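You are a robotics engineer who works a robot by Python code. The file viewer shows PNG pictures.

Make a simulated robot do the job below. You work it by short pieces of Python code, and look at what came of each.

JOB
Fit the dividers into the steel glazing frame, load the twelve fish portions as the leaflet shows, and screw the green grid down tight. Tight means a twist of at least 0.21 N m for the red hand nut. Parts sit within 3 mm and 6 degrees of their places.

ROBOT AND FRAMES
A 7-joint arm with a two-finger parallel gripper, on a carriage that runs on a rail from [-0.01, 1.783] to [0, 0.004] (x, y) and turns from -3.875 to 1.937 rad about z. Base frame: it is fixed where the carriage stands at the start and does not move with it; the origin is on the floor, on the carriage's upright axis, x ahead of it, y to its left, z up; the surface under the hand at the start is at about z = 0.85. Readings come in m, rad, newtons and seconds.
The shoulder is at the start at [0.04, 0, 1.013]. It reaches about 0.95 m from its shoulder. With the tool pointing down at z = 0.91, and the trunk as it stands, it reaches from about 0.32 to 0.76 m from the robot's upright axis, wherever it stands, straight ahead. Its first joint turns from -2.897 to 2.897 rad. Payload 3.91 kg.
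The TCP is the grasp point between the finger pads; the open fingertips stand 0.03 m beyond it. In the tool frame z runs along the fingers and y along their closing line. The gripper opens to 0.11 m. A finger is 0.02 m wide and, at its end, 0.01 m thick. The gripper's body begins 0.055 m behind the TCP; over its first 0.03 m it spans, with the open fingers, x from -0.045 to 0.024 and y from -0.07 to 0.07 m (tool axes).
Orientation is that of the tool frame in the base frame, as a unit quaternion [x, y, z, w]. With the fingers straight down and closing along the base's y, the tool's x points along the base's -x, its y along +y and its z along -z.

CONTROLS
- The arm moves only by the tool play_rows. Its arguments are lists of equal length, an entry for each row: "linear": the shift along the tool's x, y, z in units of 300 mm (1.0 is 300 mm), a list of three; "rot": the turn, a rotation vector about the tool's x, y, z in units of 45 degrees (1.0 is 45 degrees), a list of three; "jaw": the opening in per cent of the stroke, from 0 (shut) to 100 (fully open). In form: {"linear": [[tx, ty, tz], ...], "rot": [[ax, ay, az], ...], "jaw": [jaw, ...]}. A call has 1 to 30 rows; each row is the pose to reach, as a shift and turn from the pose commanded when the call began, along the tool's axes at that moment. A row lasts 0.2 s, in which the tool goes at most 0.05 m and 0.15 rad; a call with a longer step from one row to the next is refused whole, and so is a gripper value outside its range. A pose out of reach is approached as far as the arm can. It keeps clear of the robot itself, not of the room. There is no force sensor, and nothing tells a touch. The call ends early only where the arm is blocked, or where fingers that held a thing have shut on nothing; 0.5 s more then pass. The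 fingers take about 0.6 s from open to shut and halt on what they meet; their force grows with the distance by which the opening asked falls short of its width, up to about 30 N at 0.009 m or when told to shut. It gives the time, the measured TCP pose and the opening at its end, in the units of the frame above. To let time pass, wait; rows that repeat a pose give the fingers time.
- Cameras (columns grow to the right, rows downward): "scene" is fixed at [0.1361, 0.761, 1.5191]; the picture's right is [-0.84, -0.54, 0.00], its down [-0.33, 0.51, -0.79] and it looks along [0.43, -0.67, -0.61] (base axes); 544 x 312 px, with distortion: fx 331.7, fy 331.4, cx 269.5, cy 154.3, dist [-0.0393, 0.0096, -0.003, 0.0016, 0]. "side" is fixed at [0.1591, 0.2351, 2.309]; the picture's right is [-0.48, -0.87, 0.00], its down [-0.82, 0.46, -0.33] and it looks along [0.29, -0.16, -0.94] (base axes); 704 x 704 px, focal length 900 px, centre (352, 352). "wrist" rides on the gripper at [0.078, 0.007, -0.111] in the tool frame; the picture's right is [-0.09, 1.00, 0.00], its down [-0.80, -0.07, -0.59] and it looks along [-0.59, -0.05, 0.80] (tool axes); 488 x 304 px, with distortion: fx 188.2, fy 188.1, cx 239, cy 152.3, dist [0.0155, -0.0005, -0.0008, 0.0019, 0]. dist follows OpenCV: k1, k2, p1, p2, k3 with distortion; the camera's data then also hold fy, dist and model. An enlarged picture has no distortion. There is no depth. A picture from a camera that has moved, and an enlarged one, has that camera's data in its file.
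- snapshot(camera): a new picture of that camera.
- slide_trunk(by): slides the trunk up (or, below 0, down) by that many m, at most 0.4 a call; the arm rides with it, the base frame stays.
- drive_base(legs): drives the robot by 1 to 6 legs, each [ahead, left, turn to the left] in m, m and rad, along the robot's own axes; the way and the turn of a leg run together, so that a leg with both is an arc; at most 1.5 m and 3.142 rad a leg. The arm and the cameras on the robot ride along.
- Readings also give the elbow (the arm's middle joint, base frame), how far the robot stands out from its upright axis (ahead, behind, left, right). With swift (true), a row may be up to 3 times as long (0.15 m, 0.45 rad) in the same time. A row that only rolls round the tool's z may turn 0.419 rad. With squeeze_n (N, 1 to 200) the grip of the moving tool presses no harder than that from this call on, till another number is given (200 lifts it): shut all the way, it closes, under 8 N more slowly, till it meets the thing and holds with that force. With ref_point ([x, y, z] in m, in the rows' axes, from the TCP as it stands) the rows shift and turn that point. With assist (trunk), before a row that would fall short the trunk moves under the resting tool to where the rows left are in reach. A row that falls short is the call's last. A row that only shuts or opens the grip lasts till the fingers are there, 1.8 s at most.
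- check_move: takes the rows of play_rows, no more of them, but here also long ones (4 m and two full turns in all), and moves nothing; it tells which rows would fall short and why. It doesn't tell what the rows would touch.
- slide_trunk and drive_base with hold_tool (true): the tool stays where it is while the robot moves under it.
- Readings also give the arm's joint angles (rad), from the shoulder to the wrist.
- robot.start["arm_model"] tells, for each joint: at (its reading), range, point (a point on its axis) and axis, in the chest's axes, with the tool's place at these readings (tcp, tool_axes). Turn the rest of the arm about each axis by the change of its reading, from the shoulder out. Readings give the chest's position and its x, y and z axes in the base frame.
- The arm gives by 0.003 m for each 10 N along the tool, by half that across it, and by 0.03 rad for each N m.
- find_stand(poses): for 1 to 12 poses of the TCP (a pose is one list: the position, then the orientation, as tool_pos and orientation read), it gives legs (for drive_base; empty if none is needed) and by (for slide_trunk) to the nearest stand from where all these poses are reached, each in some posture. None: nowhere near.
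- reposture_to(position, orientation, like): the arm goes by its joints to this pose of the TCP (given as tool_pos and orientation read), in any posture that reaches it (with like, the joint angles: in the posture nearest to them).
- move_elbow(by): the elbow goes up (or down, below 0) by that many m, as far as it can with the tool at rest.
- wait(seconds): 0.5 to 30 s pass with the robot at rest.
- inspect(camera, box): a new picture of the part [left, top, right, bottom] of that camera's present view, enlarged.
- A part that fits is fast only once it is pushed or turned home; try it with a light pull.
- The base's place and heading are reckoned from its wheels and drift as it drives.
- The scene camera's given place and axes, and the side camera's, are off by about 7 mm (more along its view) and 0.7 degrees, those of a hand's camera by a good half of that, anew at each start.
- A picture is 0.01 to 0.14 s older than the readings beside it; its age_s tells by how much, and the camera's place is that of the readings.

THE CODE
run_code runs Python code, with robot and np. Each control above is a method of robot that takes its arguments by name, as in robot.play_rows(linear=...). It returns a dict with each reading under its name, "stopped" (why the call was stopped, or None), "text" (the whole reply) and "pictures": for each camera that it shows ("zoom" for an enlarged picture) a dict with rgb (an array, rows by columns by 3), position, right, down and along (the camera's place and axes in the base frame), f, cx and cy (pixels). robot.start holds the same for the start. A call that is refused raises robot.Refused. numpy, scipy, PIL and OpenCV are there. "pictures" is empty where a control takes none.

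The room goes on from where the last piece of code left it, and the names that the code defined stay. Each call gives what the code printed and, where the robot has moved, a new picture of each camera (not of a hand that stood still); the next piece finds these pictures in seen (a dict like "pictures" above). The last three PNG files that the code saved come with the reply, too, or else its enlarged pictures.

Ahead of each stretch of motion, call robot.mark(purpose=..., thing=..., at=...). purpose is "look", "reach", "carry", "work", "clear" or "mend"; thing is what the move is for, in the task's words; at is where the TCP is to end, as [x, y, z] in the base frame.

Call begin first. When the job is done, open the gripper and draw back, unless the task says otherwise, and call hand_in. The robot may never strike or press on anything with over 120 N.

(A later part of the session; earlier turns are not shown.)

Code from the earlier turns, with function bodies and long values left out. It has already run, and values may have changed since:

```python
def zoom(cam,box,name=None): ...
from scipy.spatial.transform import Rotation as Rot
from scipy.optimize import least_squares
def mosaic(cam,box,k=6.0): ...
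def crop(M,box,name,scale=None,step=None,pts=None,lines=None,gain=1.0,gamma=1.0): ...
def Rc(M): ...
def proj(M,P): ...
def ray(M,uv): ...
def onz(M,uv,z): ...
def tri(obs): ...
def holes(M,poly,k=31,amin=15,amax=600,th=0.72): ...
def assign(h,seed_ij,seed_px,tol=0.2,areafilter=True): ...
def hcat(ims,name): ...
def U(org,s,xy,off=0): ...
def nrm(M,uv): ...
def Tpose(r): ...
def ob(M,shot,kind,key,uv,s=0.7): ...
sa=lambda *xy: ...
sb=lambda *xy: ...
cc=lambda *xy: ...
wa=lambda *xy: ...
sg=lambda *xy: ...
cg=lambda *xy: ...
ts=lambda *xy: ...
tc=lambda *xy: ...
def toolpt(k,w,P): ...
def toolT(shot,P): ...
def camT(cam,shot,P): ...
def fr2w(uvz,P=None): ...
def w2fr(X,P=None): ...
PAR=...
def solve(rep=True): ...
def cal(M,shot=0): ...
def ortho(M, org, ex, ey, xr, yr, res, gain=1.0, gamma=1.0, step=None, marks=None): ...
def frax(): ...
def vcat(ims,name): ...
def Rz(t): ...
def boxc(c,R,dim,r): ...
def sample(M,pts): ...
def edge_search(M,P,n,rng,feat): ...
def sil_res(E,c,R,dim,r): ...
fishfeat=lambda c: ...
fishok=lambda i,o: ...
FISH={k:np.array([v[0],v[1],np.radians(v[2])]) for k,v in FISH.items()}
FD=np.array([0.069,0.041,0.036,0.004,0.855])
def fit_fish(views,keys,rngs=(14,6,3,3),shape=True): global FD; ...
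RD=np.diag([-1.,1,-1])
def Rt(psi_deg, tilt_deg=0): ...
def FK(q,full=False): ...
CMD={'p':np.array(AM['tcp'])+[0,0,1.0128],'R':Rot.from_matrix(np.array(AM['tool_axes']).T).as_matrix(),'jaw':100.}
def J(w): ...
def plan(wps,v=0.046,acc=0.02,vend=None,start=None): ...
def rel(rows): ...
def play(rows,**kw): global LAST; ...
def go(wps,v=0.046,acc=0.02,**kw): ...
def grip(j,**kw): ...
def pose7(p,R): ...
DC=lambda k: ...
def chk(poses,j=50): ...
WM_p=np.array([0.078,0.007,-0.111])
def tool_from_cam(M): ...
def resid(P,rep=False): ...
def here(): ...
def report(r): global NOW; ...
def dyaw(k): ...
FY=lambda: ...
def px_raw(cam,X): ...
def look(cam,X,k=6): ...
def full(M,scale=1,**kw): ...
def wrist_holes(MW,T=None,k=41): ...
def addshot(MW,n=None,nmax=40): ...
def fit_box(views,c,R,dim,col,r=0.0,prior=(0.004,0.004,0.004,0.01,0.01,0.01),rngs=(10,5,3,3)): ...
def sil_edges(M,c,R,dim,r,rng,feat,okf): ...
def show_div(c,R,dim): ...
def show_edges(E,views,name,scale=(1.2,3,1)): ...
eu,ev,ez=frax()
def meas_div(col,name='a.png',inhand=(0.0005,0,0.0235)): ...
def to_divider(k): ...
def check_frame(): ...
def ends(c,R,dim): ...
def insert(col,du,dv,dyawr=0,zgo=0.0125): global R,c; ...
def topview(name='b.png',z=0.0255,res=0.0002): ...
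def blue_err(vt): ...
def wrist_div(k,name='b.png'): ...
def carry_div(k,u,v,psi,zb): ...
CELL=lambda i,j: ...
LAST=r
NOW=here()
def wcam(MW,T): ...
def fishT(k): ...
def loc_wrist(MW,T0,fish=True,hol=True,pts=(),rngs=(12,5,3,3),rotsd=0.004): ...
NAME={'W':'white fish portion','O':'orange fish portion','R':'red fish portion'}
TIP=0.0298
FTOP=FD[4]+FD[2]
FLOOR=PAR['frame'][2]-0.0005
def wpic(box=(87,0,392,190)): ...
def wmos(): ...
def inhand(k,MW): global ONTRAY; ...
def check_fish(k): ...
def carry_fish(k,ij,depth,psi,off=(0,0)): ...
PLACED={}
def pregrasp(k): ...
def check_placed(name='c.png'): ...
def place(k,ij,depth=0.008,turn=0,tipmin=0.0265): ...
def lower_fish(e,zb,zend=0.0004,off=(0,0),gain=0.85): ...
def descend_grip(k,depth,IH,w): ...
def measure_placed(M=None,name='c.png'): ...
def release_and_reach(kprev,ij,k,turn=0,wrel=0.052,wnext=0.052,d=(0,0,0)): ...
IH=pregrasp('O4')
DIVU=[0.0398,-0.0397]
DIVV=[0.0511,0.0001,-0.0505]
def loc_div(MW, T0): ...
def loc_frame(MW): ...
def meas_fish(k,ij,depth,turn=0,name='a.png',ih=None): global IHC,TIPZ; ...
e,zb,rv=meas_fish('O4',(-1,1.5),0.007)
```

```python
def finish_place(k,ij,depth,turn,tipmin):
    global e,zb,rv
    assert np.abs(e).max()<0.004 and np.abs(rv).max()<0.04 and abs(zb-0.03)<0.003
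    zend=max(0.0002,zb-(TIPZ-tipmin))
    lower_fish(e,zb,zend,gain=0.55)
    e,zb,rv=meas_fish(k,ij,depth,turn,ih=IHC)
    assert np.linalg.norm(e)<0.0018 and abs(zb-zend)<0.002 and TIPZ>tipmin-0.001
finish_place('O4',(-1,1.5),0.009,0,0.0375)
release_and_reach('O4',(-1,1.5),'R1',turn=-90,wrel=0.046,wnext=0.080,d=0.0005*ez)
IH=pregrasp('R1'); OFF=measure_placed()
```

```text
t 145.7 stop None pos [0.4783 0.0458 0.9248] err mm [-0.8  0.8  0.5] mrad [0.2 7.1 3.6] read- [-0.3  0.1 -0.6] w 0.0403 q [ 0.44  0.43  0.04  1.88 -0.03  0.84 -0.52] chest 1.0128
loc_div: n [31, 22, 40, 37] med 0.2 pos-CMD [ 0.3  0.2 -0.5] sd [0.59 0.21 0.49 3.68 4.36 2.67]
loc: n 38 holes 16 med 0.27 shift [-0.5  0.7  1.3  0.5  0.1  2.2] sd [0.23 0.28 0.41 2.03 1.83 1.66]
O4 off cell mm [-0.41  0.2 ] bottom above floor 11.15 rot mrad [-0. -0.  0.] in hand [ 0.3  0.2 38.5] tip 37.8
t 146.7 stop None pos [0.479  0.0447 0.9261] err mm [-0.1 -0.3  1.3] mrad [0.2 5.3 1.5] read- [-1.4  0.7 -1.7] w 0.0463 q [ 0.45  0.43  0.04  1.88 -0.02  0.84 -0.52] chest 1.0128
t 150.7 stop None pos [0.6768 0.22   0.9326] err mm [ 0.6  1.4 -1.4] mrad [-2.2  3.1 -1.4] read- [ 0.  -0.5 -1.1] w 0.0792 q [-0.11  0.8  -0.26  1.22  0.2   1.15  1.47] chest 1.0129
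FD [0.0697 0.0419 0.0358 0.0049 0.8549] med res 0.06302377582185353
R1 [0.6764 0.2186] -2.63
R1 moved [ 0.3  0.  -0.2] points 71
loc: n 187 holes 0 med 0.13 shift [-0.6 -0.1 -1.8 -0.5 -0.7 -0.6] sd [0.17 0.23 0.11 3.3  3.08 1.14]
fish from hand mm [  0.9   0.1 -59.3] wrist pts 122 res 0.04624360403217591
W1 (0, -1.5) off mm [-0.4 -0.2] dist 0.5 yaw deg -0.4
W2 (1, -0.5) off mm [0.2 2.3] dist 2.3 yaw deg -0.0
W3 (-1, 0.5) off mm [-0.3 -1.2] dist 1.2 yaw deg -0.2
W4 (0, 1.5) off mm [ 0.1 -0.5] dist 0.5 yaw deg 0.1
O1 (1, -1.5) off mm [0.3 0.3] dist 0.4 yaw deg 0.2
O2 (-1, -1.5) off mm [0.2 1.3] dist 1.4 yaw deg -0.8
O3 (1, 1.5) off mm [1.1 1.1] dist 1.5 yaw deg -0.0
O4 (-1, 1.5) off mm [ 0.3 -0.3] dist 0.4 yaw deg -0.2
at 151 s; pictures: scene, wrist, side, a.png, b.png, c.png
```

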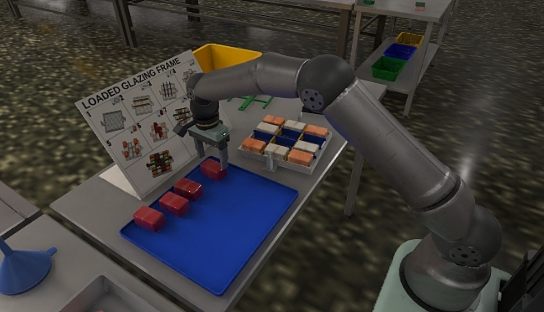

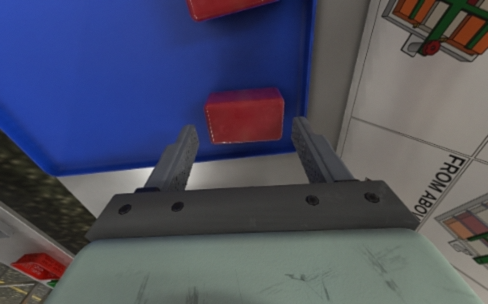

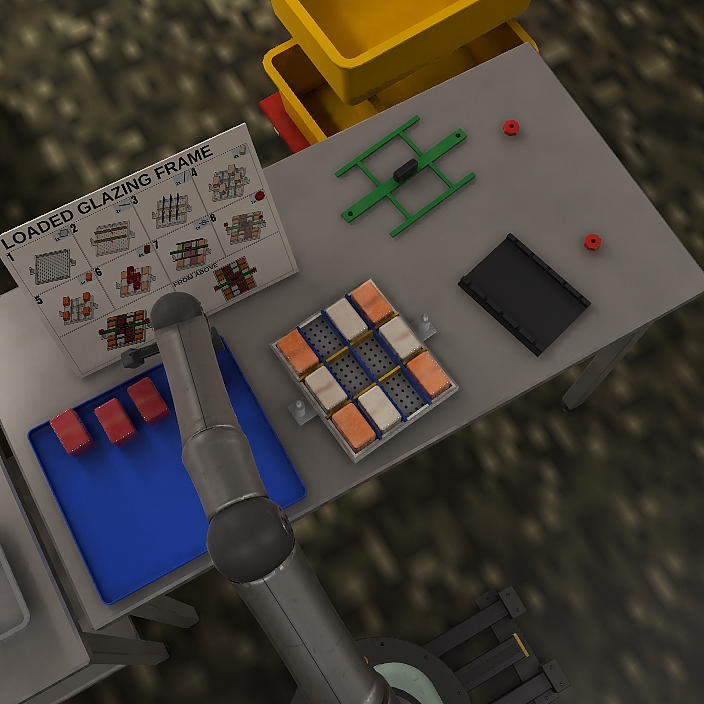

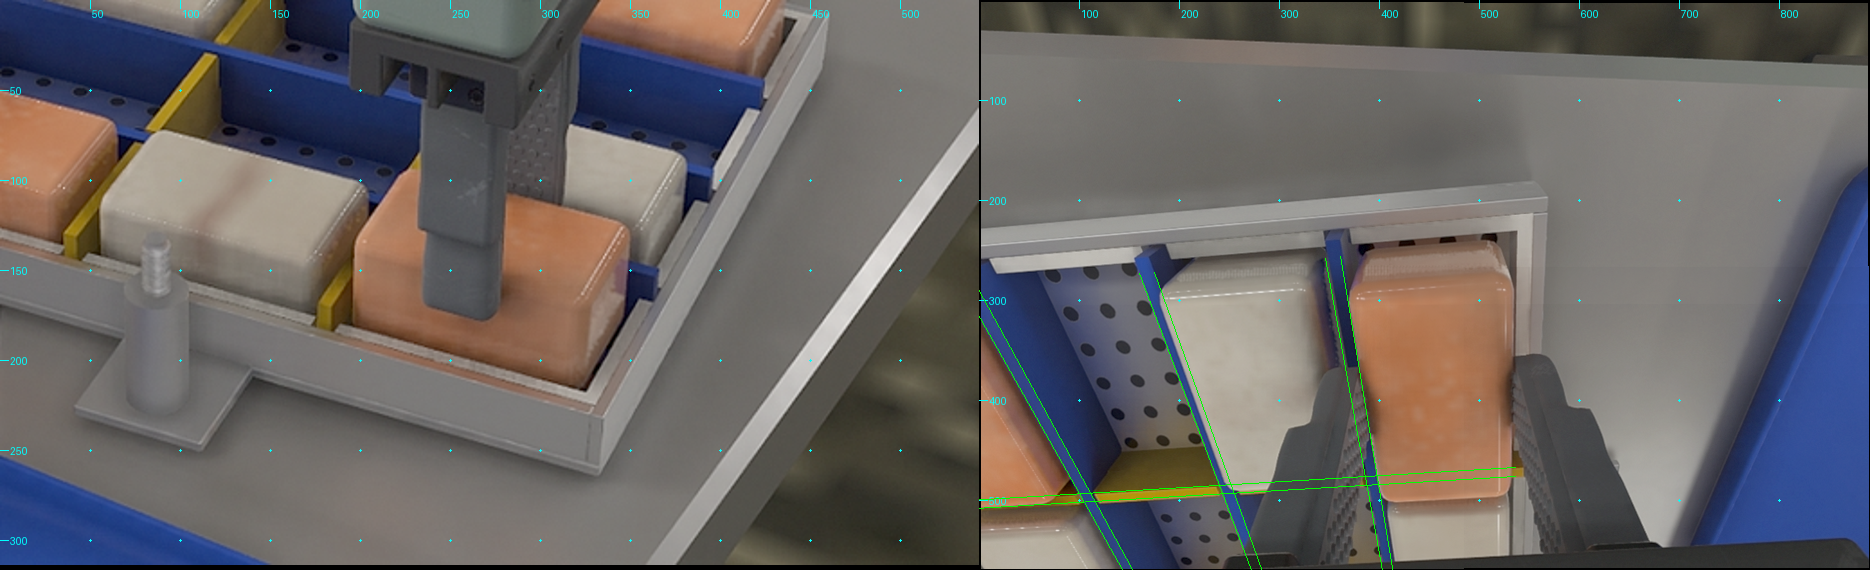

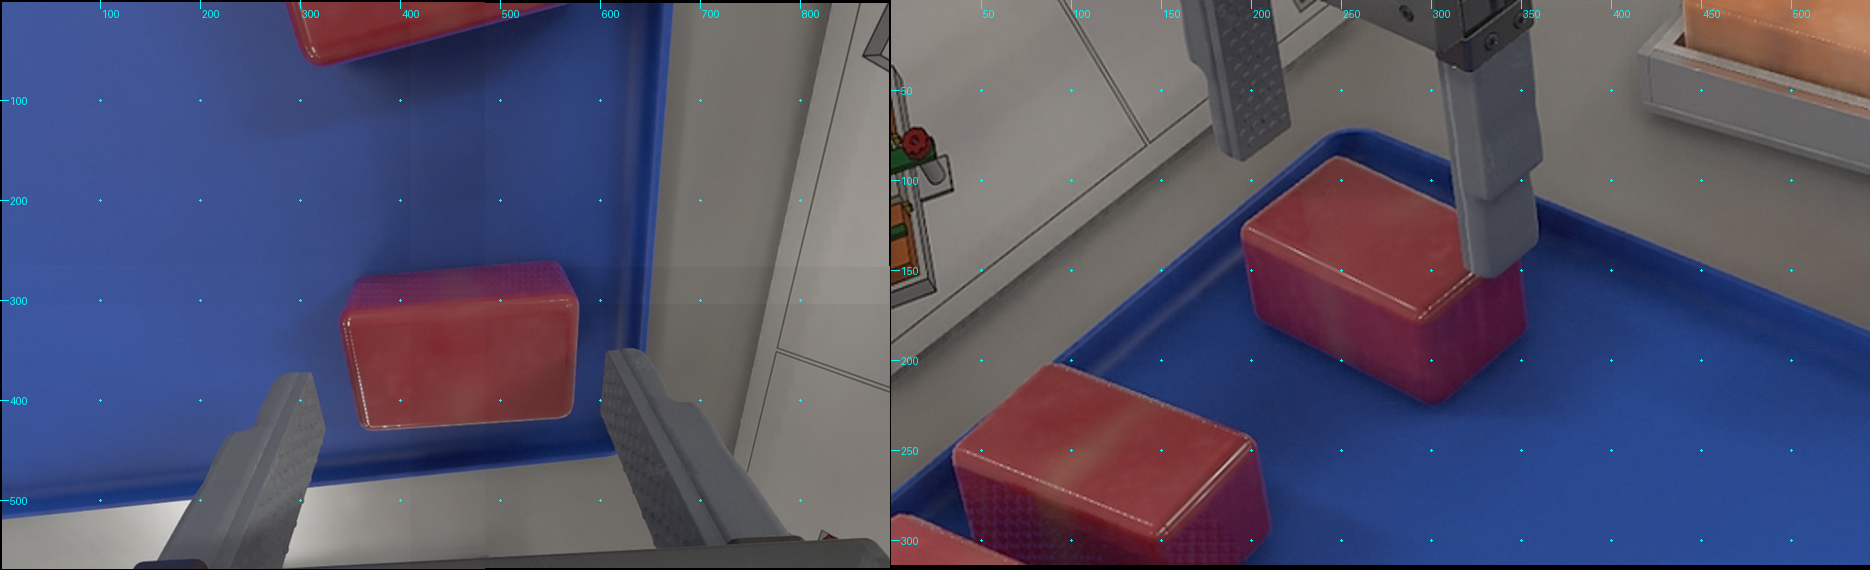

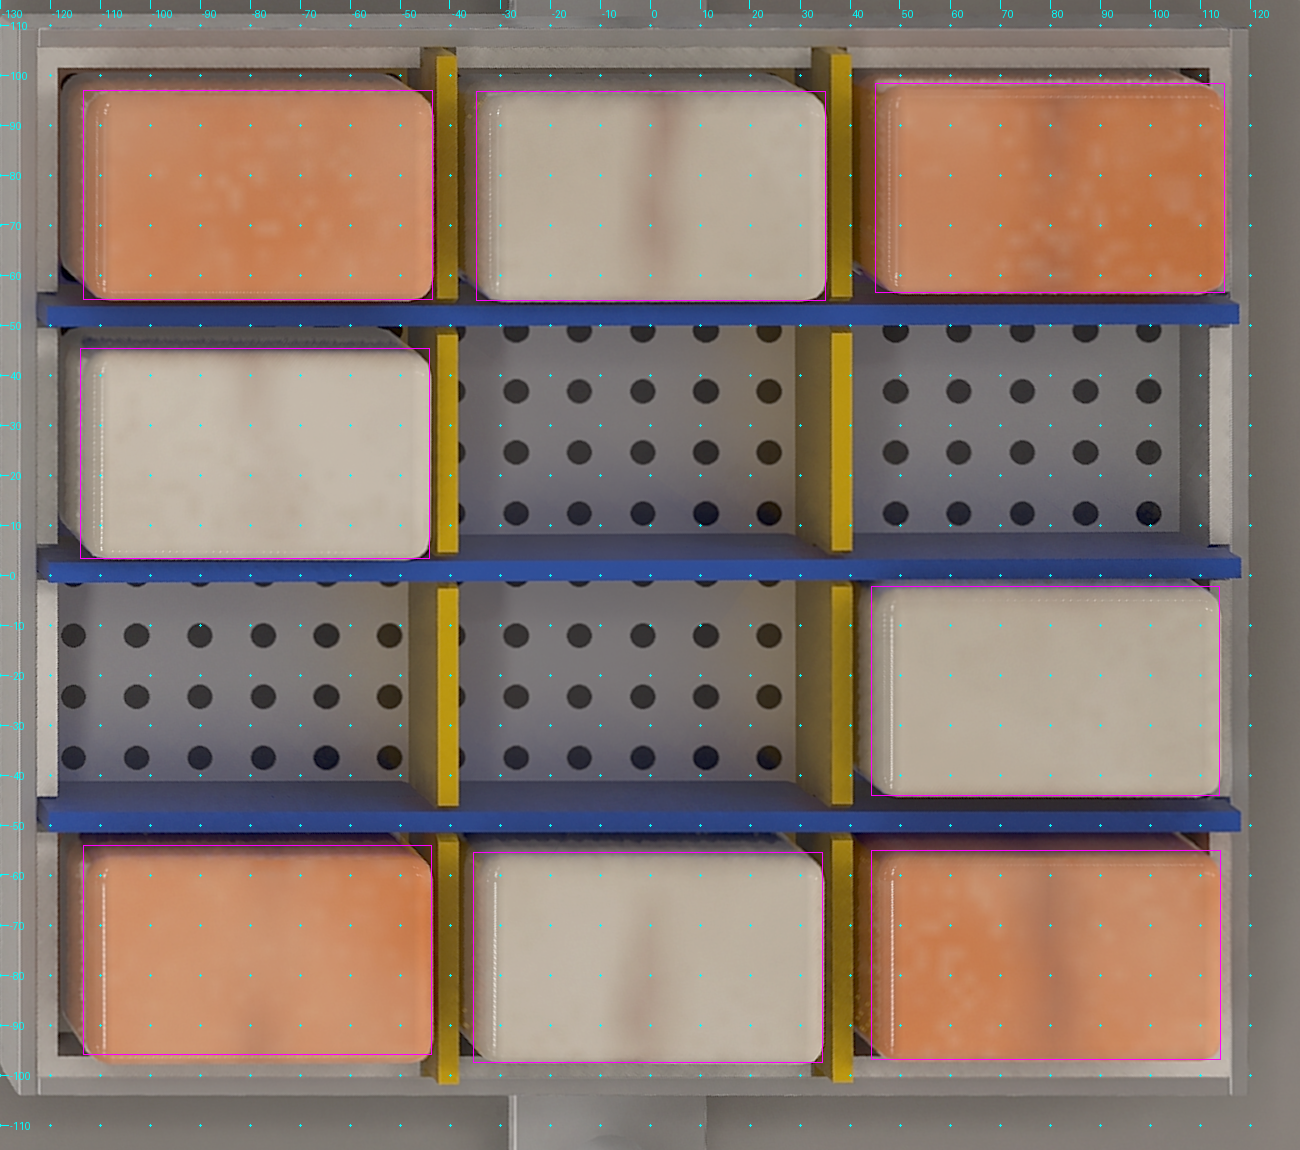

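```python
def descend_grip(k,depth,IH,w):
    d=CMD['R']@IH[0]
    g=CMD['p']+np.r_[0.6*d[0],0.5*d[1],d[2]+FD[2]/2-depth+TIP]
    g[2]=0.5*g[2]+0.5*(FTOP-depth+TIP)
    robot.mark(purpose='reach',thing=NAME[k[0]],at=[*map(float,g)])
    go([(g,None,None,0,0.012)])
    assert abs(NOW[0][2]-g[2])<0.0035
    grip(0,squeeze_n=12)
    assert abs(LAST['gripper_width']-w)<0.004
def place(k,ij,depth=0.008,turn=0,tipmin=0.0268):
    global e,zb,rv
    descend_grip(k,depth,IH,FD[1] if turn==0 else FD[0])
    carry_fish(k,ij,depth,FY()+turn)
    e,zb,rv=meas_fish(k,ij,depth,turn)
    finish_place(k,ij,depth,turn,tipmin)
place('R1',(1,0.5),turn=-90)
```

```text
t 151.6 stop None pos [0.6765 0.2188 0.9126] err mm [-0.1  0.1 -0.8] mrad [-1.5  2.8 -2.5] read- [ 1.   0.5 -1.9] w 0.0792 q [-0.11  0.83 -0.25  1.23  0.21  1.11  1.46] chest 1.0129
t 152.7 stop None pos [0.6764 0.2188 0.9127] err mm [-0.3  0.1 -0.7] mrad [-1.4  3.9 -2.4] read- [ 1.   0.5 -1.9] w 0.0681 q [-0.11  0.83 -0.25  1.23  0.21  1.11  1.46] chest 1.0128
t 155.4 stop None pos [0.6424 0.0155 0.9429] err mm [ 1.1  1.9 -0.7] mrad [-7.1  0.1 -1.8] read- [-0.6 -0.4 -0.5] w 0.0682 q [ 0.22  0.81 -0.25  1.17  0.19  1.18  0.99] chest 1.0128
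loc_div: n [47, 45, 50, 24, 27] med 0.24 pos-CMD [ 0.9  0.2 -0.2] sd [0.13 0.14 0.29 1.68 1.64 0.79]
loc: n 38 holes 16 med 0.16 shift [-0.2 -0.1 -0.6 -0.3  0.3  1.9] sd [0.19 0.26 0.58 1.91 1.88 0.93]
 n 169 med res mm 0.04 sd [0.05 0.06 0.08 2.57 2.32 1.93 0.02] grow -0.42
R1 off cell mm [-0.08  1.07] bottom above floor 29.72 rot mrad [ 0.1 -0.9 -0.8] in hand [ 1.2 -0.7 38.5] tip 56.3
t 156.7 stop None pos [0.6415 0.0137 0.9141] err mm [0.1 0.6 0. ] mrad [-5.1  3.  -2.1] read- [ 0.2  0.9 -0.5] w 0.0682 q [ 0.22  0.84 -0.25  1.2   0.2   1.12  0.98] chest 1.0129
loc_div: n [44, 35, 60, 22] med 0.18 pos-CMD [ 0.2 -0.1  0.2] sd [0.11 0.21 0.48 2.46 2.95 0.99]
loc: n 34 holes 14 med 0.23 shift [-0.1  0.  -0.3 -0.4  0.   3.2] sd [0.2  0.28 0.54 1.85 1.84 0.98]
R1 off cell mm [-0.78  0.39] bottom above floor 0.78 rot mrad [-0.  0. -0.] in hand [ 1.2 -0.7 38.5] tip 27.3
at 157 s; pictures: scene, wrist, side, a.png
```

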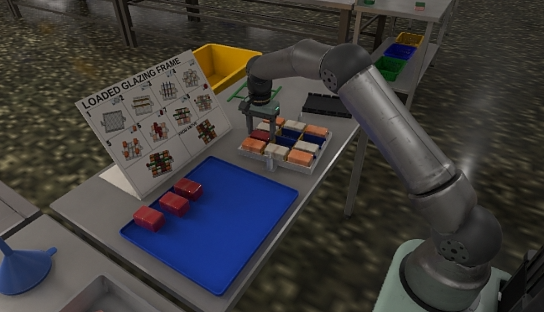

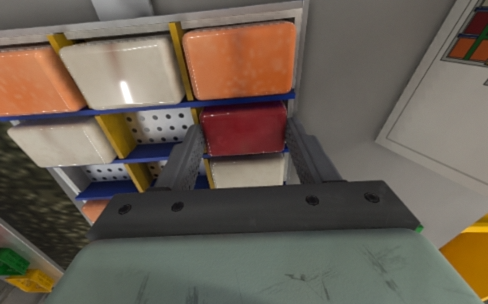

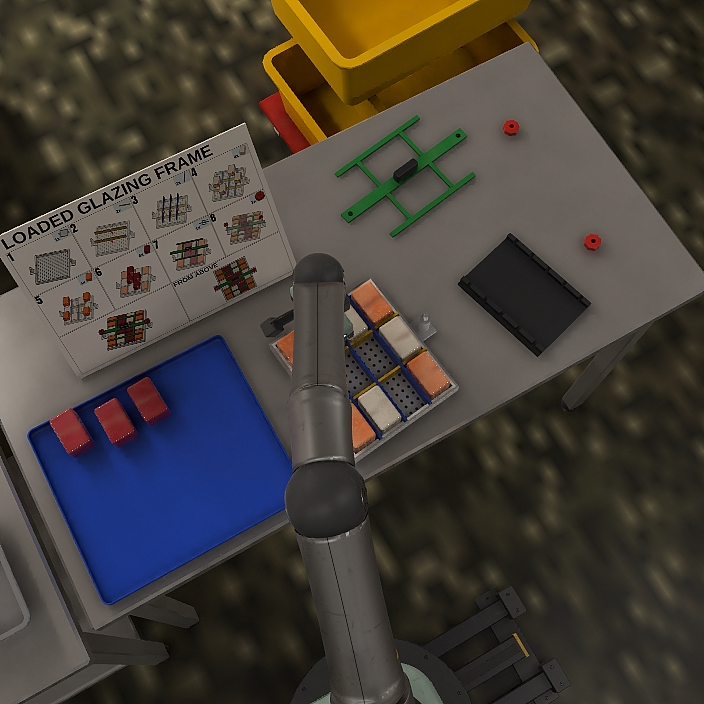

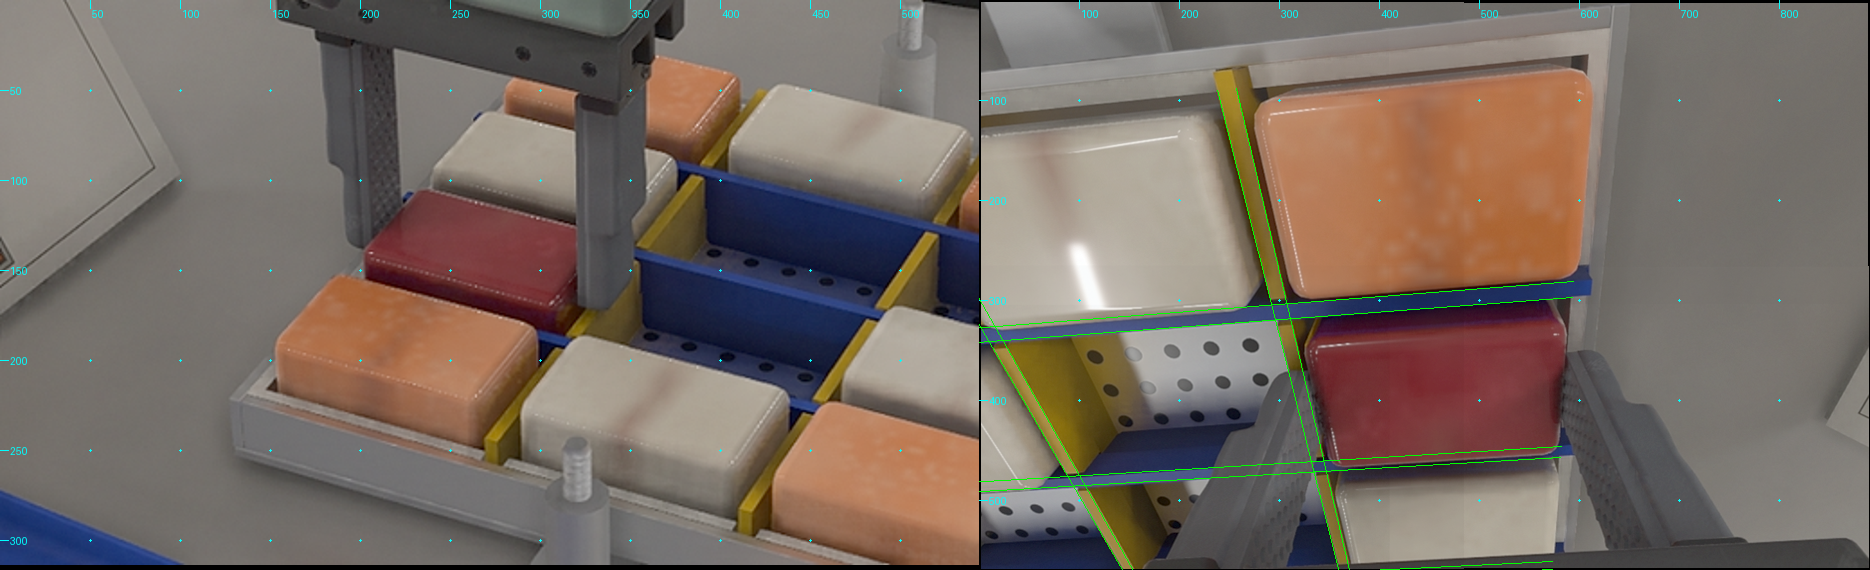

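```python
release_and_reach('R1',(1,0.5),'R2',turn=-90,wrel=0.080,wnext=0.080,d=0.0003*ez)
IH=pregrasp('R2')
place('R2',(-1,-0.5),turn=-90,depth=0.0075)
release_and_reach('R2',(-1,-0.5),'R3',turn=-90,wrel=0.080,wnext=0.080,d=0.0003*ez)
IH=pregrasp('R3'); OFF=measure_placed()
```

```text
t 157.2 stop None pos [0.6413 0.0136 0.9137] err mm [-0.1  0.5 -0.7] mrad [-4.7  3.5 -2.4] read- [ 0.3  1.  -0.6] w 0.08 q [ 0.22  0.84 -0.25  1.2   0.2   1.12  0.98] chest 1.0128
t 160.1 stop None pos [0.6813 0.3205 0.9327] err mm [-1.2 -0.  -1.3] mrad [-1.5 -1.3  1.6] read- [ 0.5 -0.  -1.2] w 0.08 q [-0.24  0.83 -0.2   1.16  0.16  1.16  1.52] chest 1.0134
FD [0.0697 0.0419 0.0358 0.0049 0.8549] med res 0.07768675981807
R2 [0.6827 0.3204] 4.4
R2 moved [ 0.3 -0.1 -3.8] points 49
loc: n 264 holes 0 med 0.35 shift [-1.  -0.6 -1.8 -6.5 -3.1  4.1] sd [0.2  0.11 0.11 1.74 3.73 0.89]
fish from hand mm [  1.3   0.5 -59.4] wrist pts 91 res 0.10205600595910874
t 160.9 stop None pos [0.6839 0.3194 0.9133] err mm [ 0.7 -1.4 -0.6] mrad [-1.5 -0.9  1.8] read- [ 0.3  1.8 -3.2] w 0.08 q [-0.24  0.85 -0.2   1.18  0.17  1.13  1.52] chest 1.0134
t 162.0 stop None pos [0.6839 0.3194 0.9136] err mm [ 0.7 -1.3 -0.3] mrad [-1.4 -1.5  1.8] read- [ 0.3  1.8 -3.2] w 0.0682 q [-0.24  0.85 -0.2   1.18  0.17  1.13  1.52] chest 1.0134
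t 165.7 stop None pos [ 0.489  -0.0548  0.9436] err mm [-2.   1.  -0.5] mrad [-3.2 -1.5  1.5] read- [ 1.8  0.1 -0.8] w 0.0678 q [ 0.35  0.55 -0.31  1.66  0.19  0.97  0.72] chest 1.0134
loc_div: n [44, 42, 56, 44, 31] med 0.2 pos-CMD [-2.7 -0.1 -1.3] sd [0.17 0.21 0.37 3.08 2.71 0.85]
loc: n 68 holes 31 med 0.3 shift [ 0.8 -0.2  0.5 -1.4 12.2 -1.2] sd [0.33 0.22 0.51 2.04 4.27 0.94]
 n 99 med res mm 0.041 sd [0.07 0.09 0.09 3.   3.32 2.32 0.05] grow -0.6
R2 off cell mm [-1.63  2.48] bottom above floor 31.08 rot mrad [-0.8 -2.8 -4. ] in hand [ 2.3  0.3 37.1] tip 56.3
t 167.1 stop None pos [ 0.4917 -0.0562  0.9141] err mm [-0.3  0.8 -0.4] mrad [-2.4 -1.1 -0.9] read- [ 0.3 -0.1 -0.4] w 0.0678 q [ 0.36  0.59 -0.3   1.68  0.21  0.91  0.71] chest 1.0134
loc_div: n [13, 41, 49, 56, 24] med 0.2 pos-CMD [-1.3  0.6 -1.1] sd [0.13 0.17 0.27 5.21 2.85 1.04]
loc: n 64 holes 29 med 0.31 shift [ 0.5 -0.2  0.6 -2.  11.  -0.5] sd [0.19 0.17 0.42 2.19 3.55 0.9 ]
R2 off cell mm [0.51 1.66] bottom above floor 1.8 rot mrad [-0.  0. -0.] in hand [ 2.3  0.3 37.1] tip 27.0
t 167.7 stop None pos [ 0.4917 -0.0563  0.9142] err mm [-0.3  0.8 -0.6] mrad [-2.5 -1.3 -0.9] read- [ 0.3 -0.  -0.4] w 0.0798 q [ 0.36  0.59 -0.3   1.67  0.21  0.91  0.71] chest 1.0134
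t 171.3 stop None pos [0.6763 0.3833 0.9348] err mm [1.3 0.9 0.8] mrad [0.8 3.7 5.5] read- [ 0.5  0.5 -2. ] w 0.0798 q [-0.34  0.84 -0.22  1.13  0.18  1.19  1.63] chest 1.0134
FD [0.0697 0.0419 0.0358 0.0049 0.8549] med res 0.06486926930218945
R3 [0.6754 0.3825] 3.4
R3 moved [ 0.3  0.2 -0.5] points 76
loc: n 211 holes 0 med 0.23 shift [ 1.2  0.  -0.4  6.7 -2.1  7.6] sd [0.17 0.12 0.14 2.07 3.21 0.92]
fish from hand mm [ -0.8   0.1 -60.7] wrist pts 115 res 0.09059847579035753
W1 (0, -1.5) off mm [-0.4 -0.2] dist 0.5 yaw deg -0.4
W2 (1, -0.5) off mm [0.2 2.3] dist 2.3 yaw deg -0.0
W3 (-1, 0.5) off mm [-0.3 -1.2] dist 1.2 yaw deg -0.3
W4 (0, 1.5) off mm [ 0.1 -0.5] dist 0.5 yaw deg 0.1
O1 (1, -1.5) off mm [0.3 0.3] dist 0.5 yaw deg 0.1
O2 (-1, -1.5) off mm [0.2 1.1] dist 1.2 yaw deg -0.3
O3 (1, 1.5) off mm [1.2 1.1] dist 1.6 yaw deg -0.1
O4 (-1, 1.5) off mm [ 0.3 -0.3] dist 0.4 yaw deg -0.2
R1 (1, 0.5) off mm [-0.3  0. ] dist 0.3 yaw deg 0.0
R2 (-1, -0.5) off mm [0.4 0.1] dist 0.4 yaw deg -0.2
at 171 s; pictures: scene, wrist, side, a.png, b.png, c.png
```

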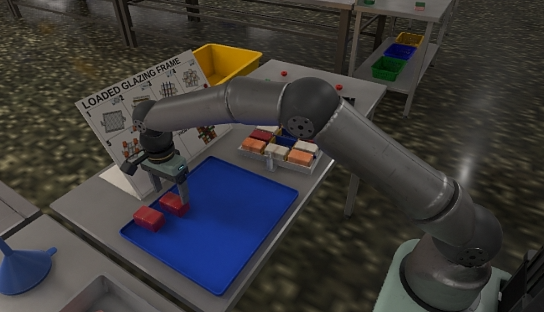

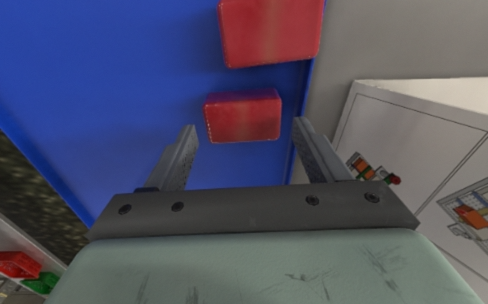

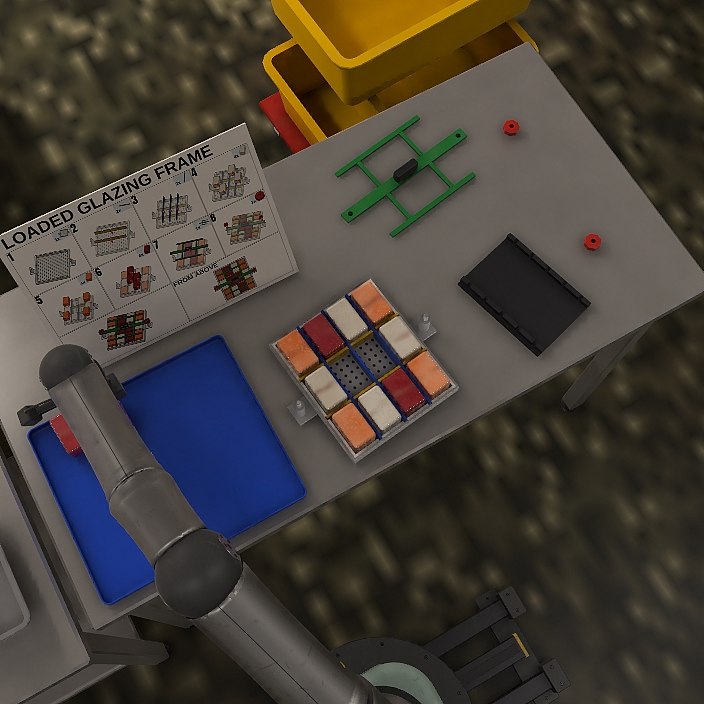

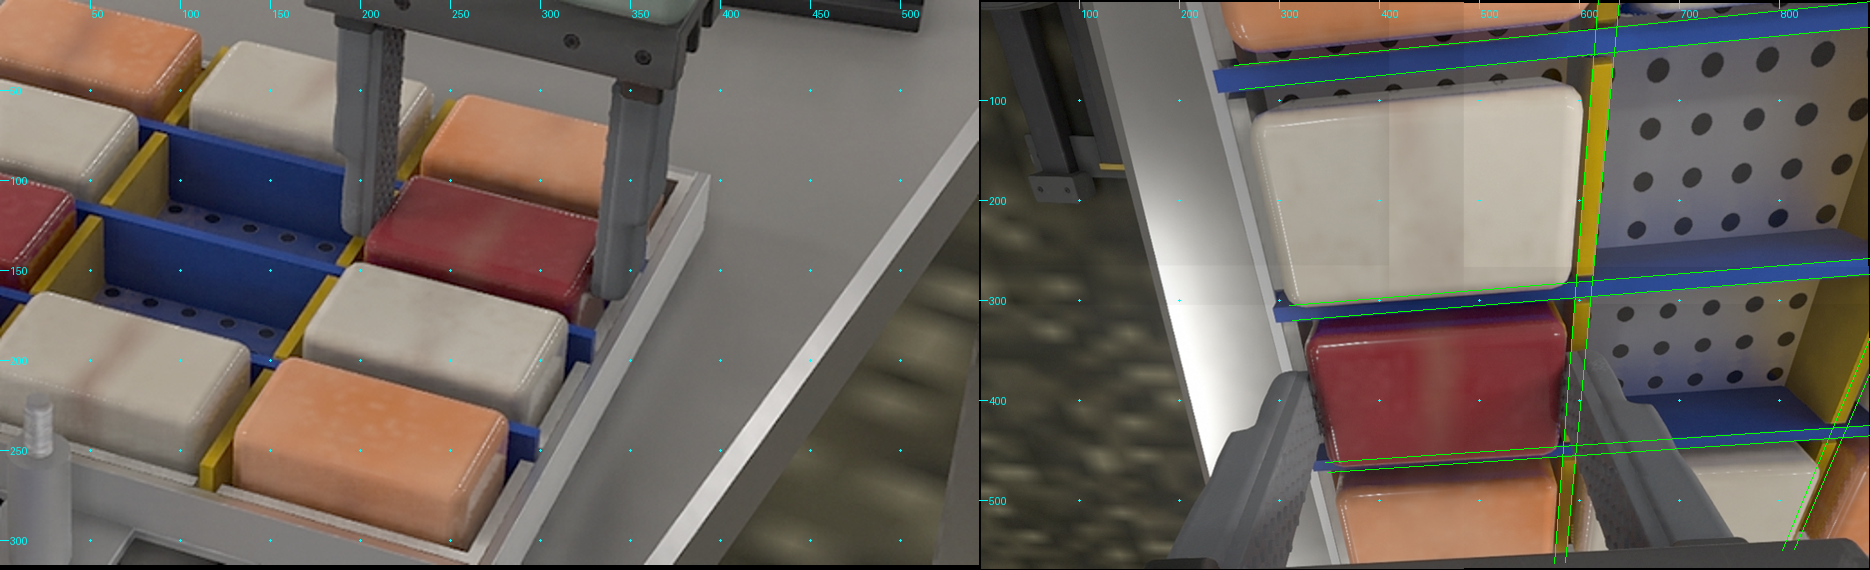

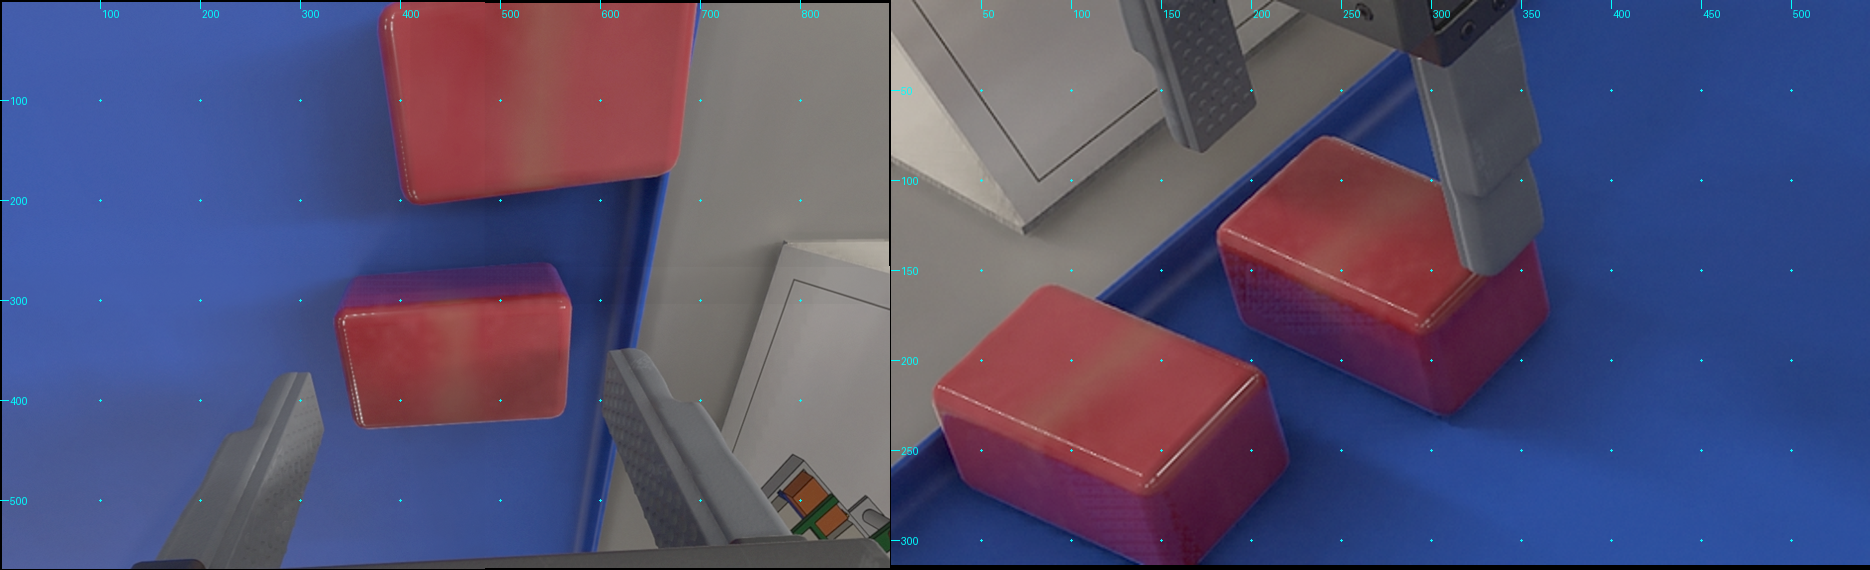

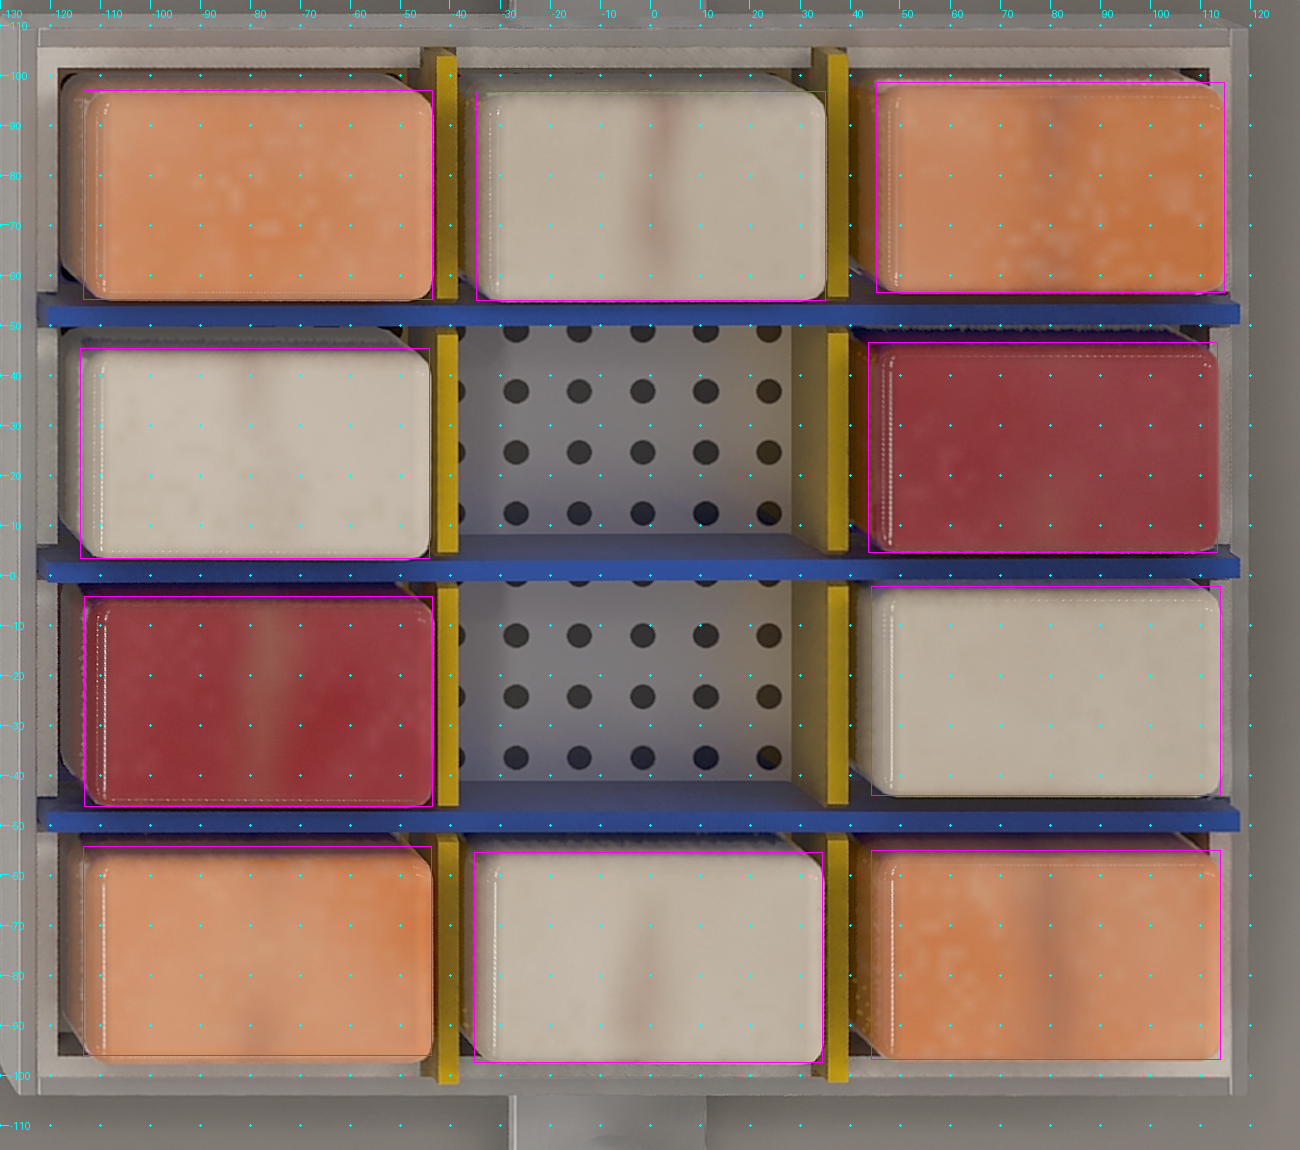

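```python
DIVU[0]=0.0391
def place2(k,ij,depth=0.007,turn=-90,tipmin=0.038):
    global e,zb,rv,IHC
    descend_grip(k,depth,IH,FD[0])
    carry_fish(k,ij,depth,FY()+turn)
    e,zb,rv=meas_fish(k,ij,depth,turn)
    # both cameras look from the same side here: take the depth from the grip height
    zexp=FD[2]/2-depth-0.0005+TIP; d=(IHC-WM_p)/(IHC[2]-WM_p[2])*(zexp-IHC[2]); IHC=IHC+d
    dw=CMD['R']@d; e=e+[dw@eu,dw@ev]; zb+=dw[2]; print('adjusted',e,zb,IHC)
    finish_place(k,ij,depth,turn,tipmin)
place2('R3',(0,-0.5))
```

```text
t 172.4 stop None pos [0.6757 0.3829 0.914 ] err mm [1.2 0.5 0.2] mrad [0.3 2.  6.3] read- [-1.3  1.1 -2.5] w 0.0798 q [-0.34  0.86 -0.22  1.16  0.18  1.14  1.62] chest 1.0134
t 173.5 stop None pos [0.6758 0.3831 0.914 ] err mm [1.2 0.6 0.2] mrad [0.4 0.7 4.7] read- [-1.4  1.  -2.6] w 0.0683 q [-0.34  0.86 -0.22  1.16  0.18  1.14  1.62] chest 1.0134
t 177.3 stop None pos [ 0.5683 -0.0444  0.9433] err mm [-0.9  2.  -1.2] mrad [-4.5  1.4  3.9] read- [ 0.9 -1.   0.4] w 0.0678 q [ 0.33  0.69 -0.26  1.38  0.18  1.09  0.83] chest 1.013
loc_div: n [39, 37, 86, 46, 20] med 0.23 pos-CMD [-0.3  0.4  0.8] sd [0.15 0.17 0.17 2.66 2.04 0.59]
loc: n 46 holes 20 med 0.1 shift [ 0.2 -0.1 -0.1  0.1  0.1  1.1] sd [0.18 0.18 0.29 1.98 1.97 1.19]
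 n 164 med res mm 0.052 sd [0.06 0.06 0.08 2.64 2.84 2.26 0.02] grow -0.32
R3 off cell mm [-0.73 -0.03] bottom above floor 30.36 rot mrad [-1.  -2.6  4.5] in hand [-0.3 -0.5 40.1] tip 58.6
adjusted [-0.0007 -0.0001] 0.030268880164415864 [-0.0003 -0.0005  0.0402]
t 178.5 stop None pos [ 0.569  -0.0448  0.9243] err mm [-0.6  1.4  0.4] mrad [-3.2  3.   4.2] read- [-0.7  0.8 -1.2] w 0.0678 q [ 0.33  0.72 -0.25  1.4   0.18  1.04  0.83] chest 1.013
loc_div: n [47, 43, 76, 43, 18] med 0.28 pos-CMD [-0.9  1.2  0.9] sd [0.11 0.1  0.14 2.35 1.89 0.64]
loc: n 50 holes 22 med 0.13 shift [ 0.1 -0.1  0.   0.1  0.   0.8] sd [0.14 0.14 0.22 1.97 1.95 1.01]
R3 off cell mm [-0.87  0.78] bottom above floor 9.88 rot mrad [-0.  0. -0.] in hand [-0.3 -0.5 40.2] tip 38.2
at 178 s; pictures: scene, wrist, side, a.png
```

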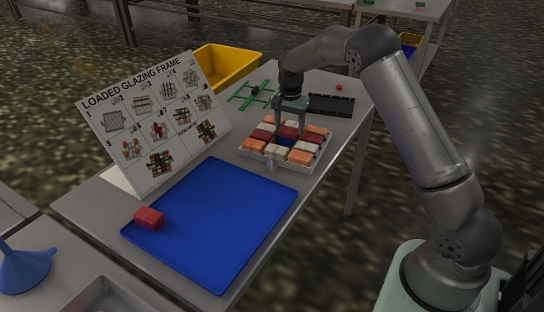

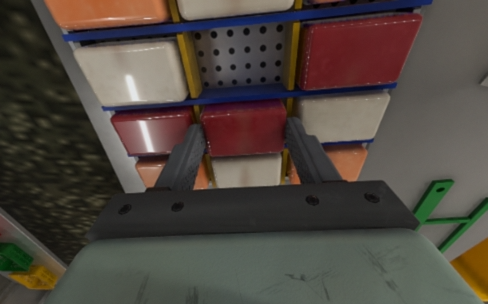

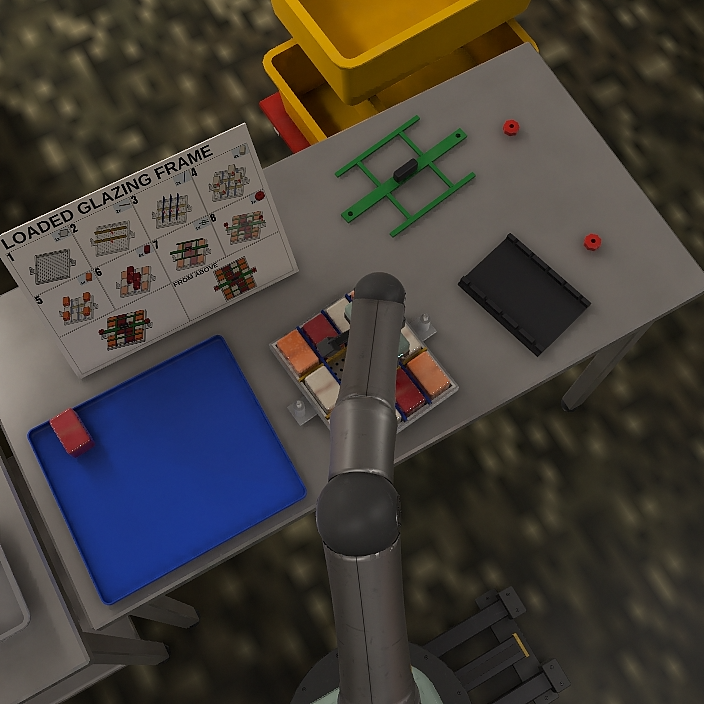

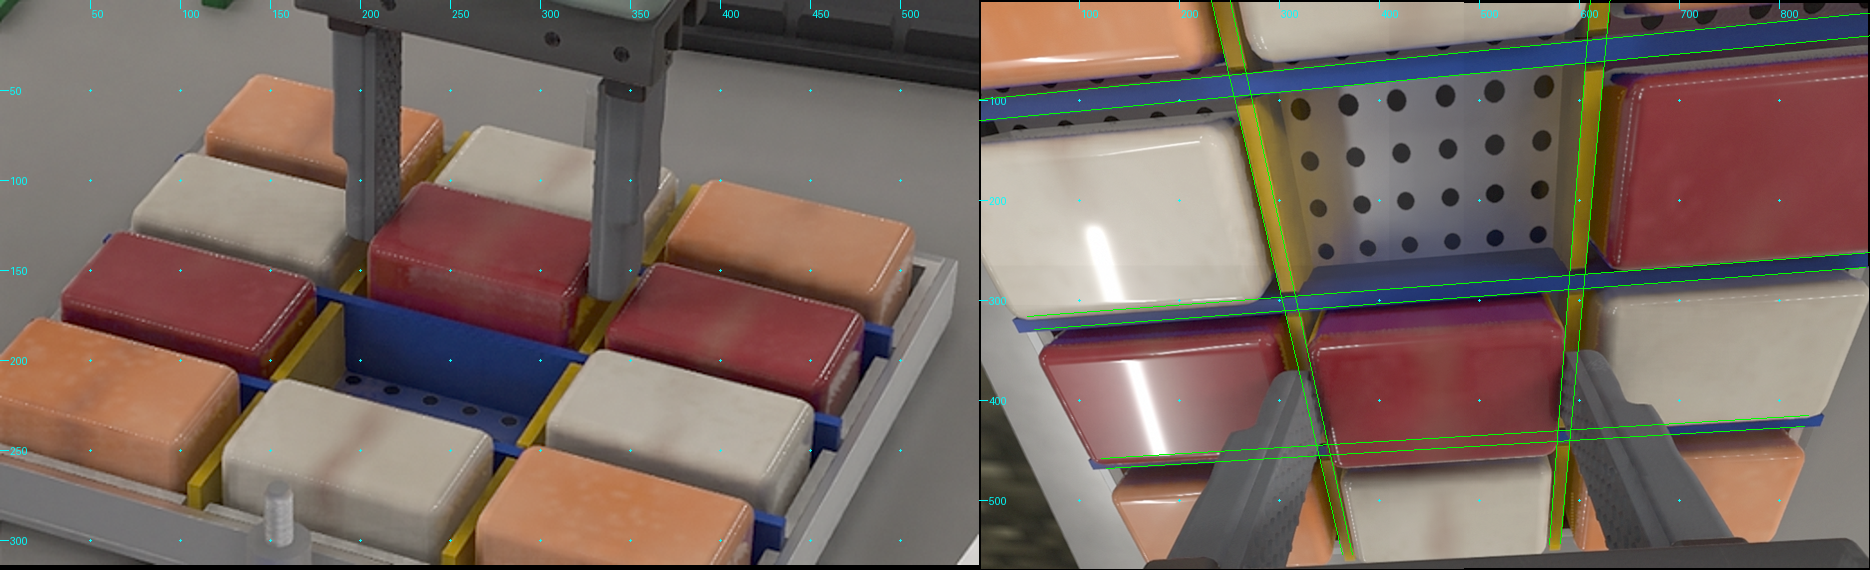

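```python
release_and_reach('R3',(0,-0.5),'R4',turn=-90,wrel=0.074,wnext=0.080,d=0.0007*ez)
IH=pregrasp('R4'); OFF=measure_placed()
```

```text
t 179.6 stop None pos [ 0.5701 -0.045   0.9231] err mm [ 0.5  1.3 -1.6] mrad [-3.6  1.3  5.5] read- [-1.3 -1.6  0.8] w 0.0743 q [ 0.33  0.72 -0.25  1.4   0.19  1.05  0.83] chest 1.013
t 183.2 stop None pos [0.6955 0.4522 0.931 ] err mm [ 1.  -0.2 -3. ] mrad [3.9 4.  7. ] read- [-0.7  0.8 -0.7] w 0.0801 q [-0.39  0.97 -0.19  0.89  0.17  1.3   1.7 ] chest 1.013
FD [0.0697 0.0419 0.0358 0.0049 0.8549] med res 0.06733558543136914
R4 [0.6947 0.4525] 5.69
R4 moved [0.3 0.1 0.2] points 57
loc: n 122 holes 0 med 0.21 shift [-0.8 -0.4 -2.2 -4.5  2.6  3.7] sd [0.23 0.41 0.19 5.88 4.31 2.69]
fish from hand mm [  1.1   0.6 -59. ] wrist pts 108 res 0.05645391737089771
W1 (0, -1.5) off mm [-0.4 -0.2] dist 0.5 yaw deg -0.4
W2 (1, -0.5) off mm [0.2 2.3] dist 2.3 yaw deg -0.0
W3 (-1, 0.5) off mm [-0.3 -1.2] dist 1.2 yaw deg -0.3
W4 (0, 1.5) off mm [ 0.1 -0.5] dist 0.5 yaw deg 0.1
O1 (1, -1.5) off mm [0.3 0.3] dist 0.4 yaw deg 0.1
O2 (-1, -1.5) off mm [0.2 1.4] dist 1.4 yaw deg -0.8
O3 (1, 1.5) off mm [1.2 1.1] dist 1.6 yaw deg -0.1
O4 (-1, 1.5) off mm [ 0.3 -0.3] dist 0.4 yaw deg -0.1
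R1 (1, 0.5) off mm [-0.3  0. ] dist 0.3 yaw deg 0.0
R2 (-1, -0.5) off mm [0.3 0.1] dist 0.4 yaw deg -0.2
R3 (0, -0.5) off mm [-0.4  0.5] dist 0.7 yaw deg 0.1
at 183 s; pictures: scene, wrist, side, b.png, c.png
```

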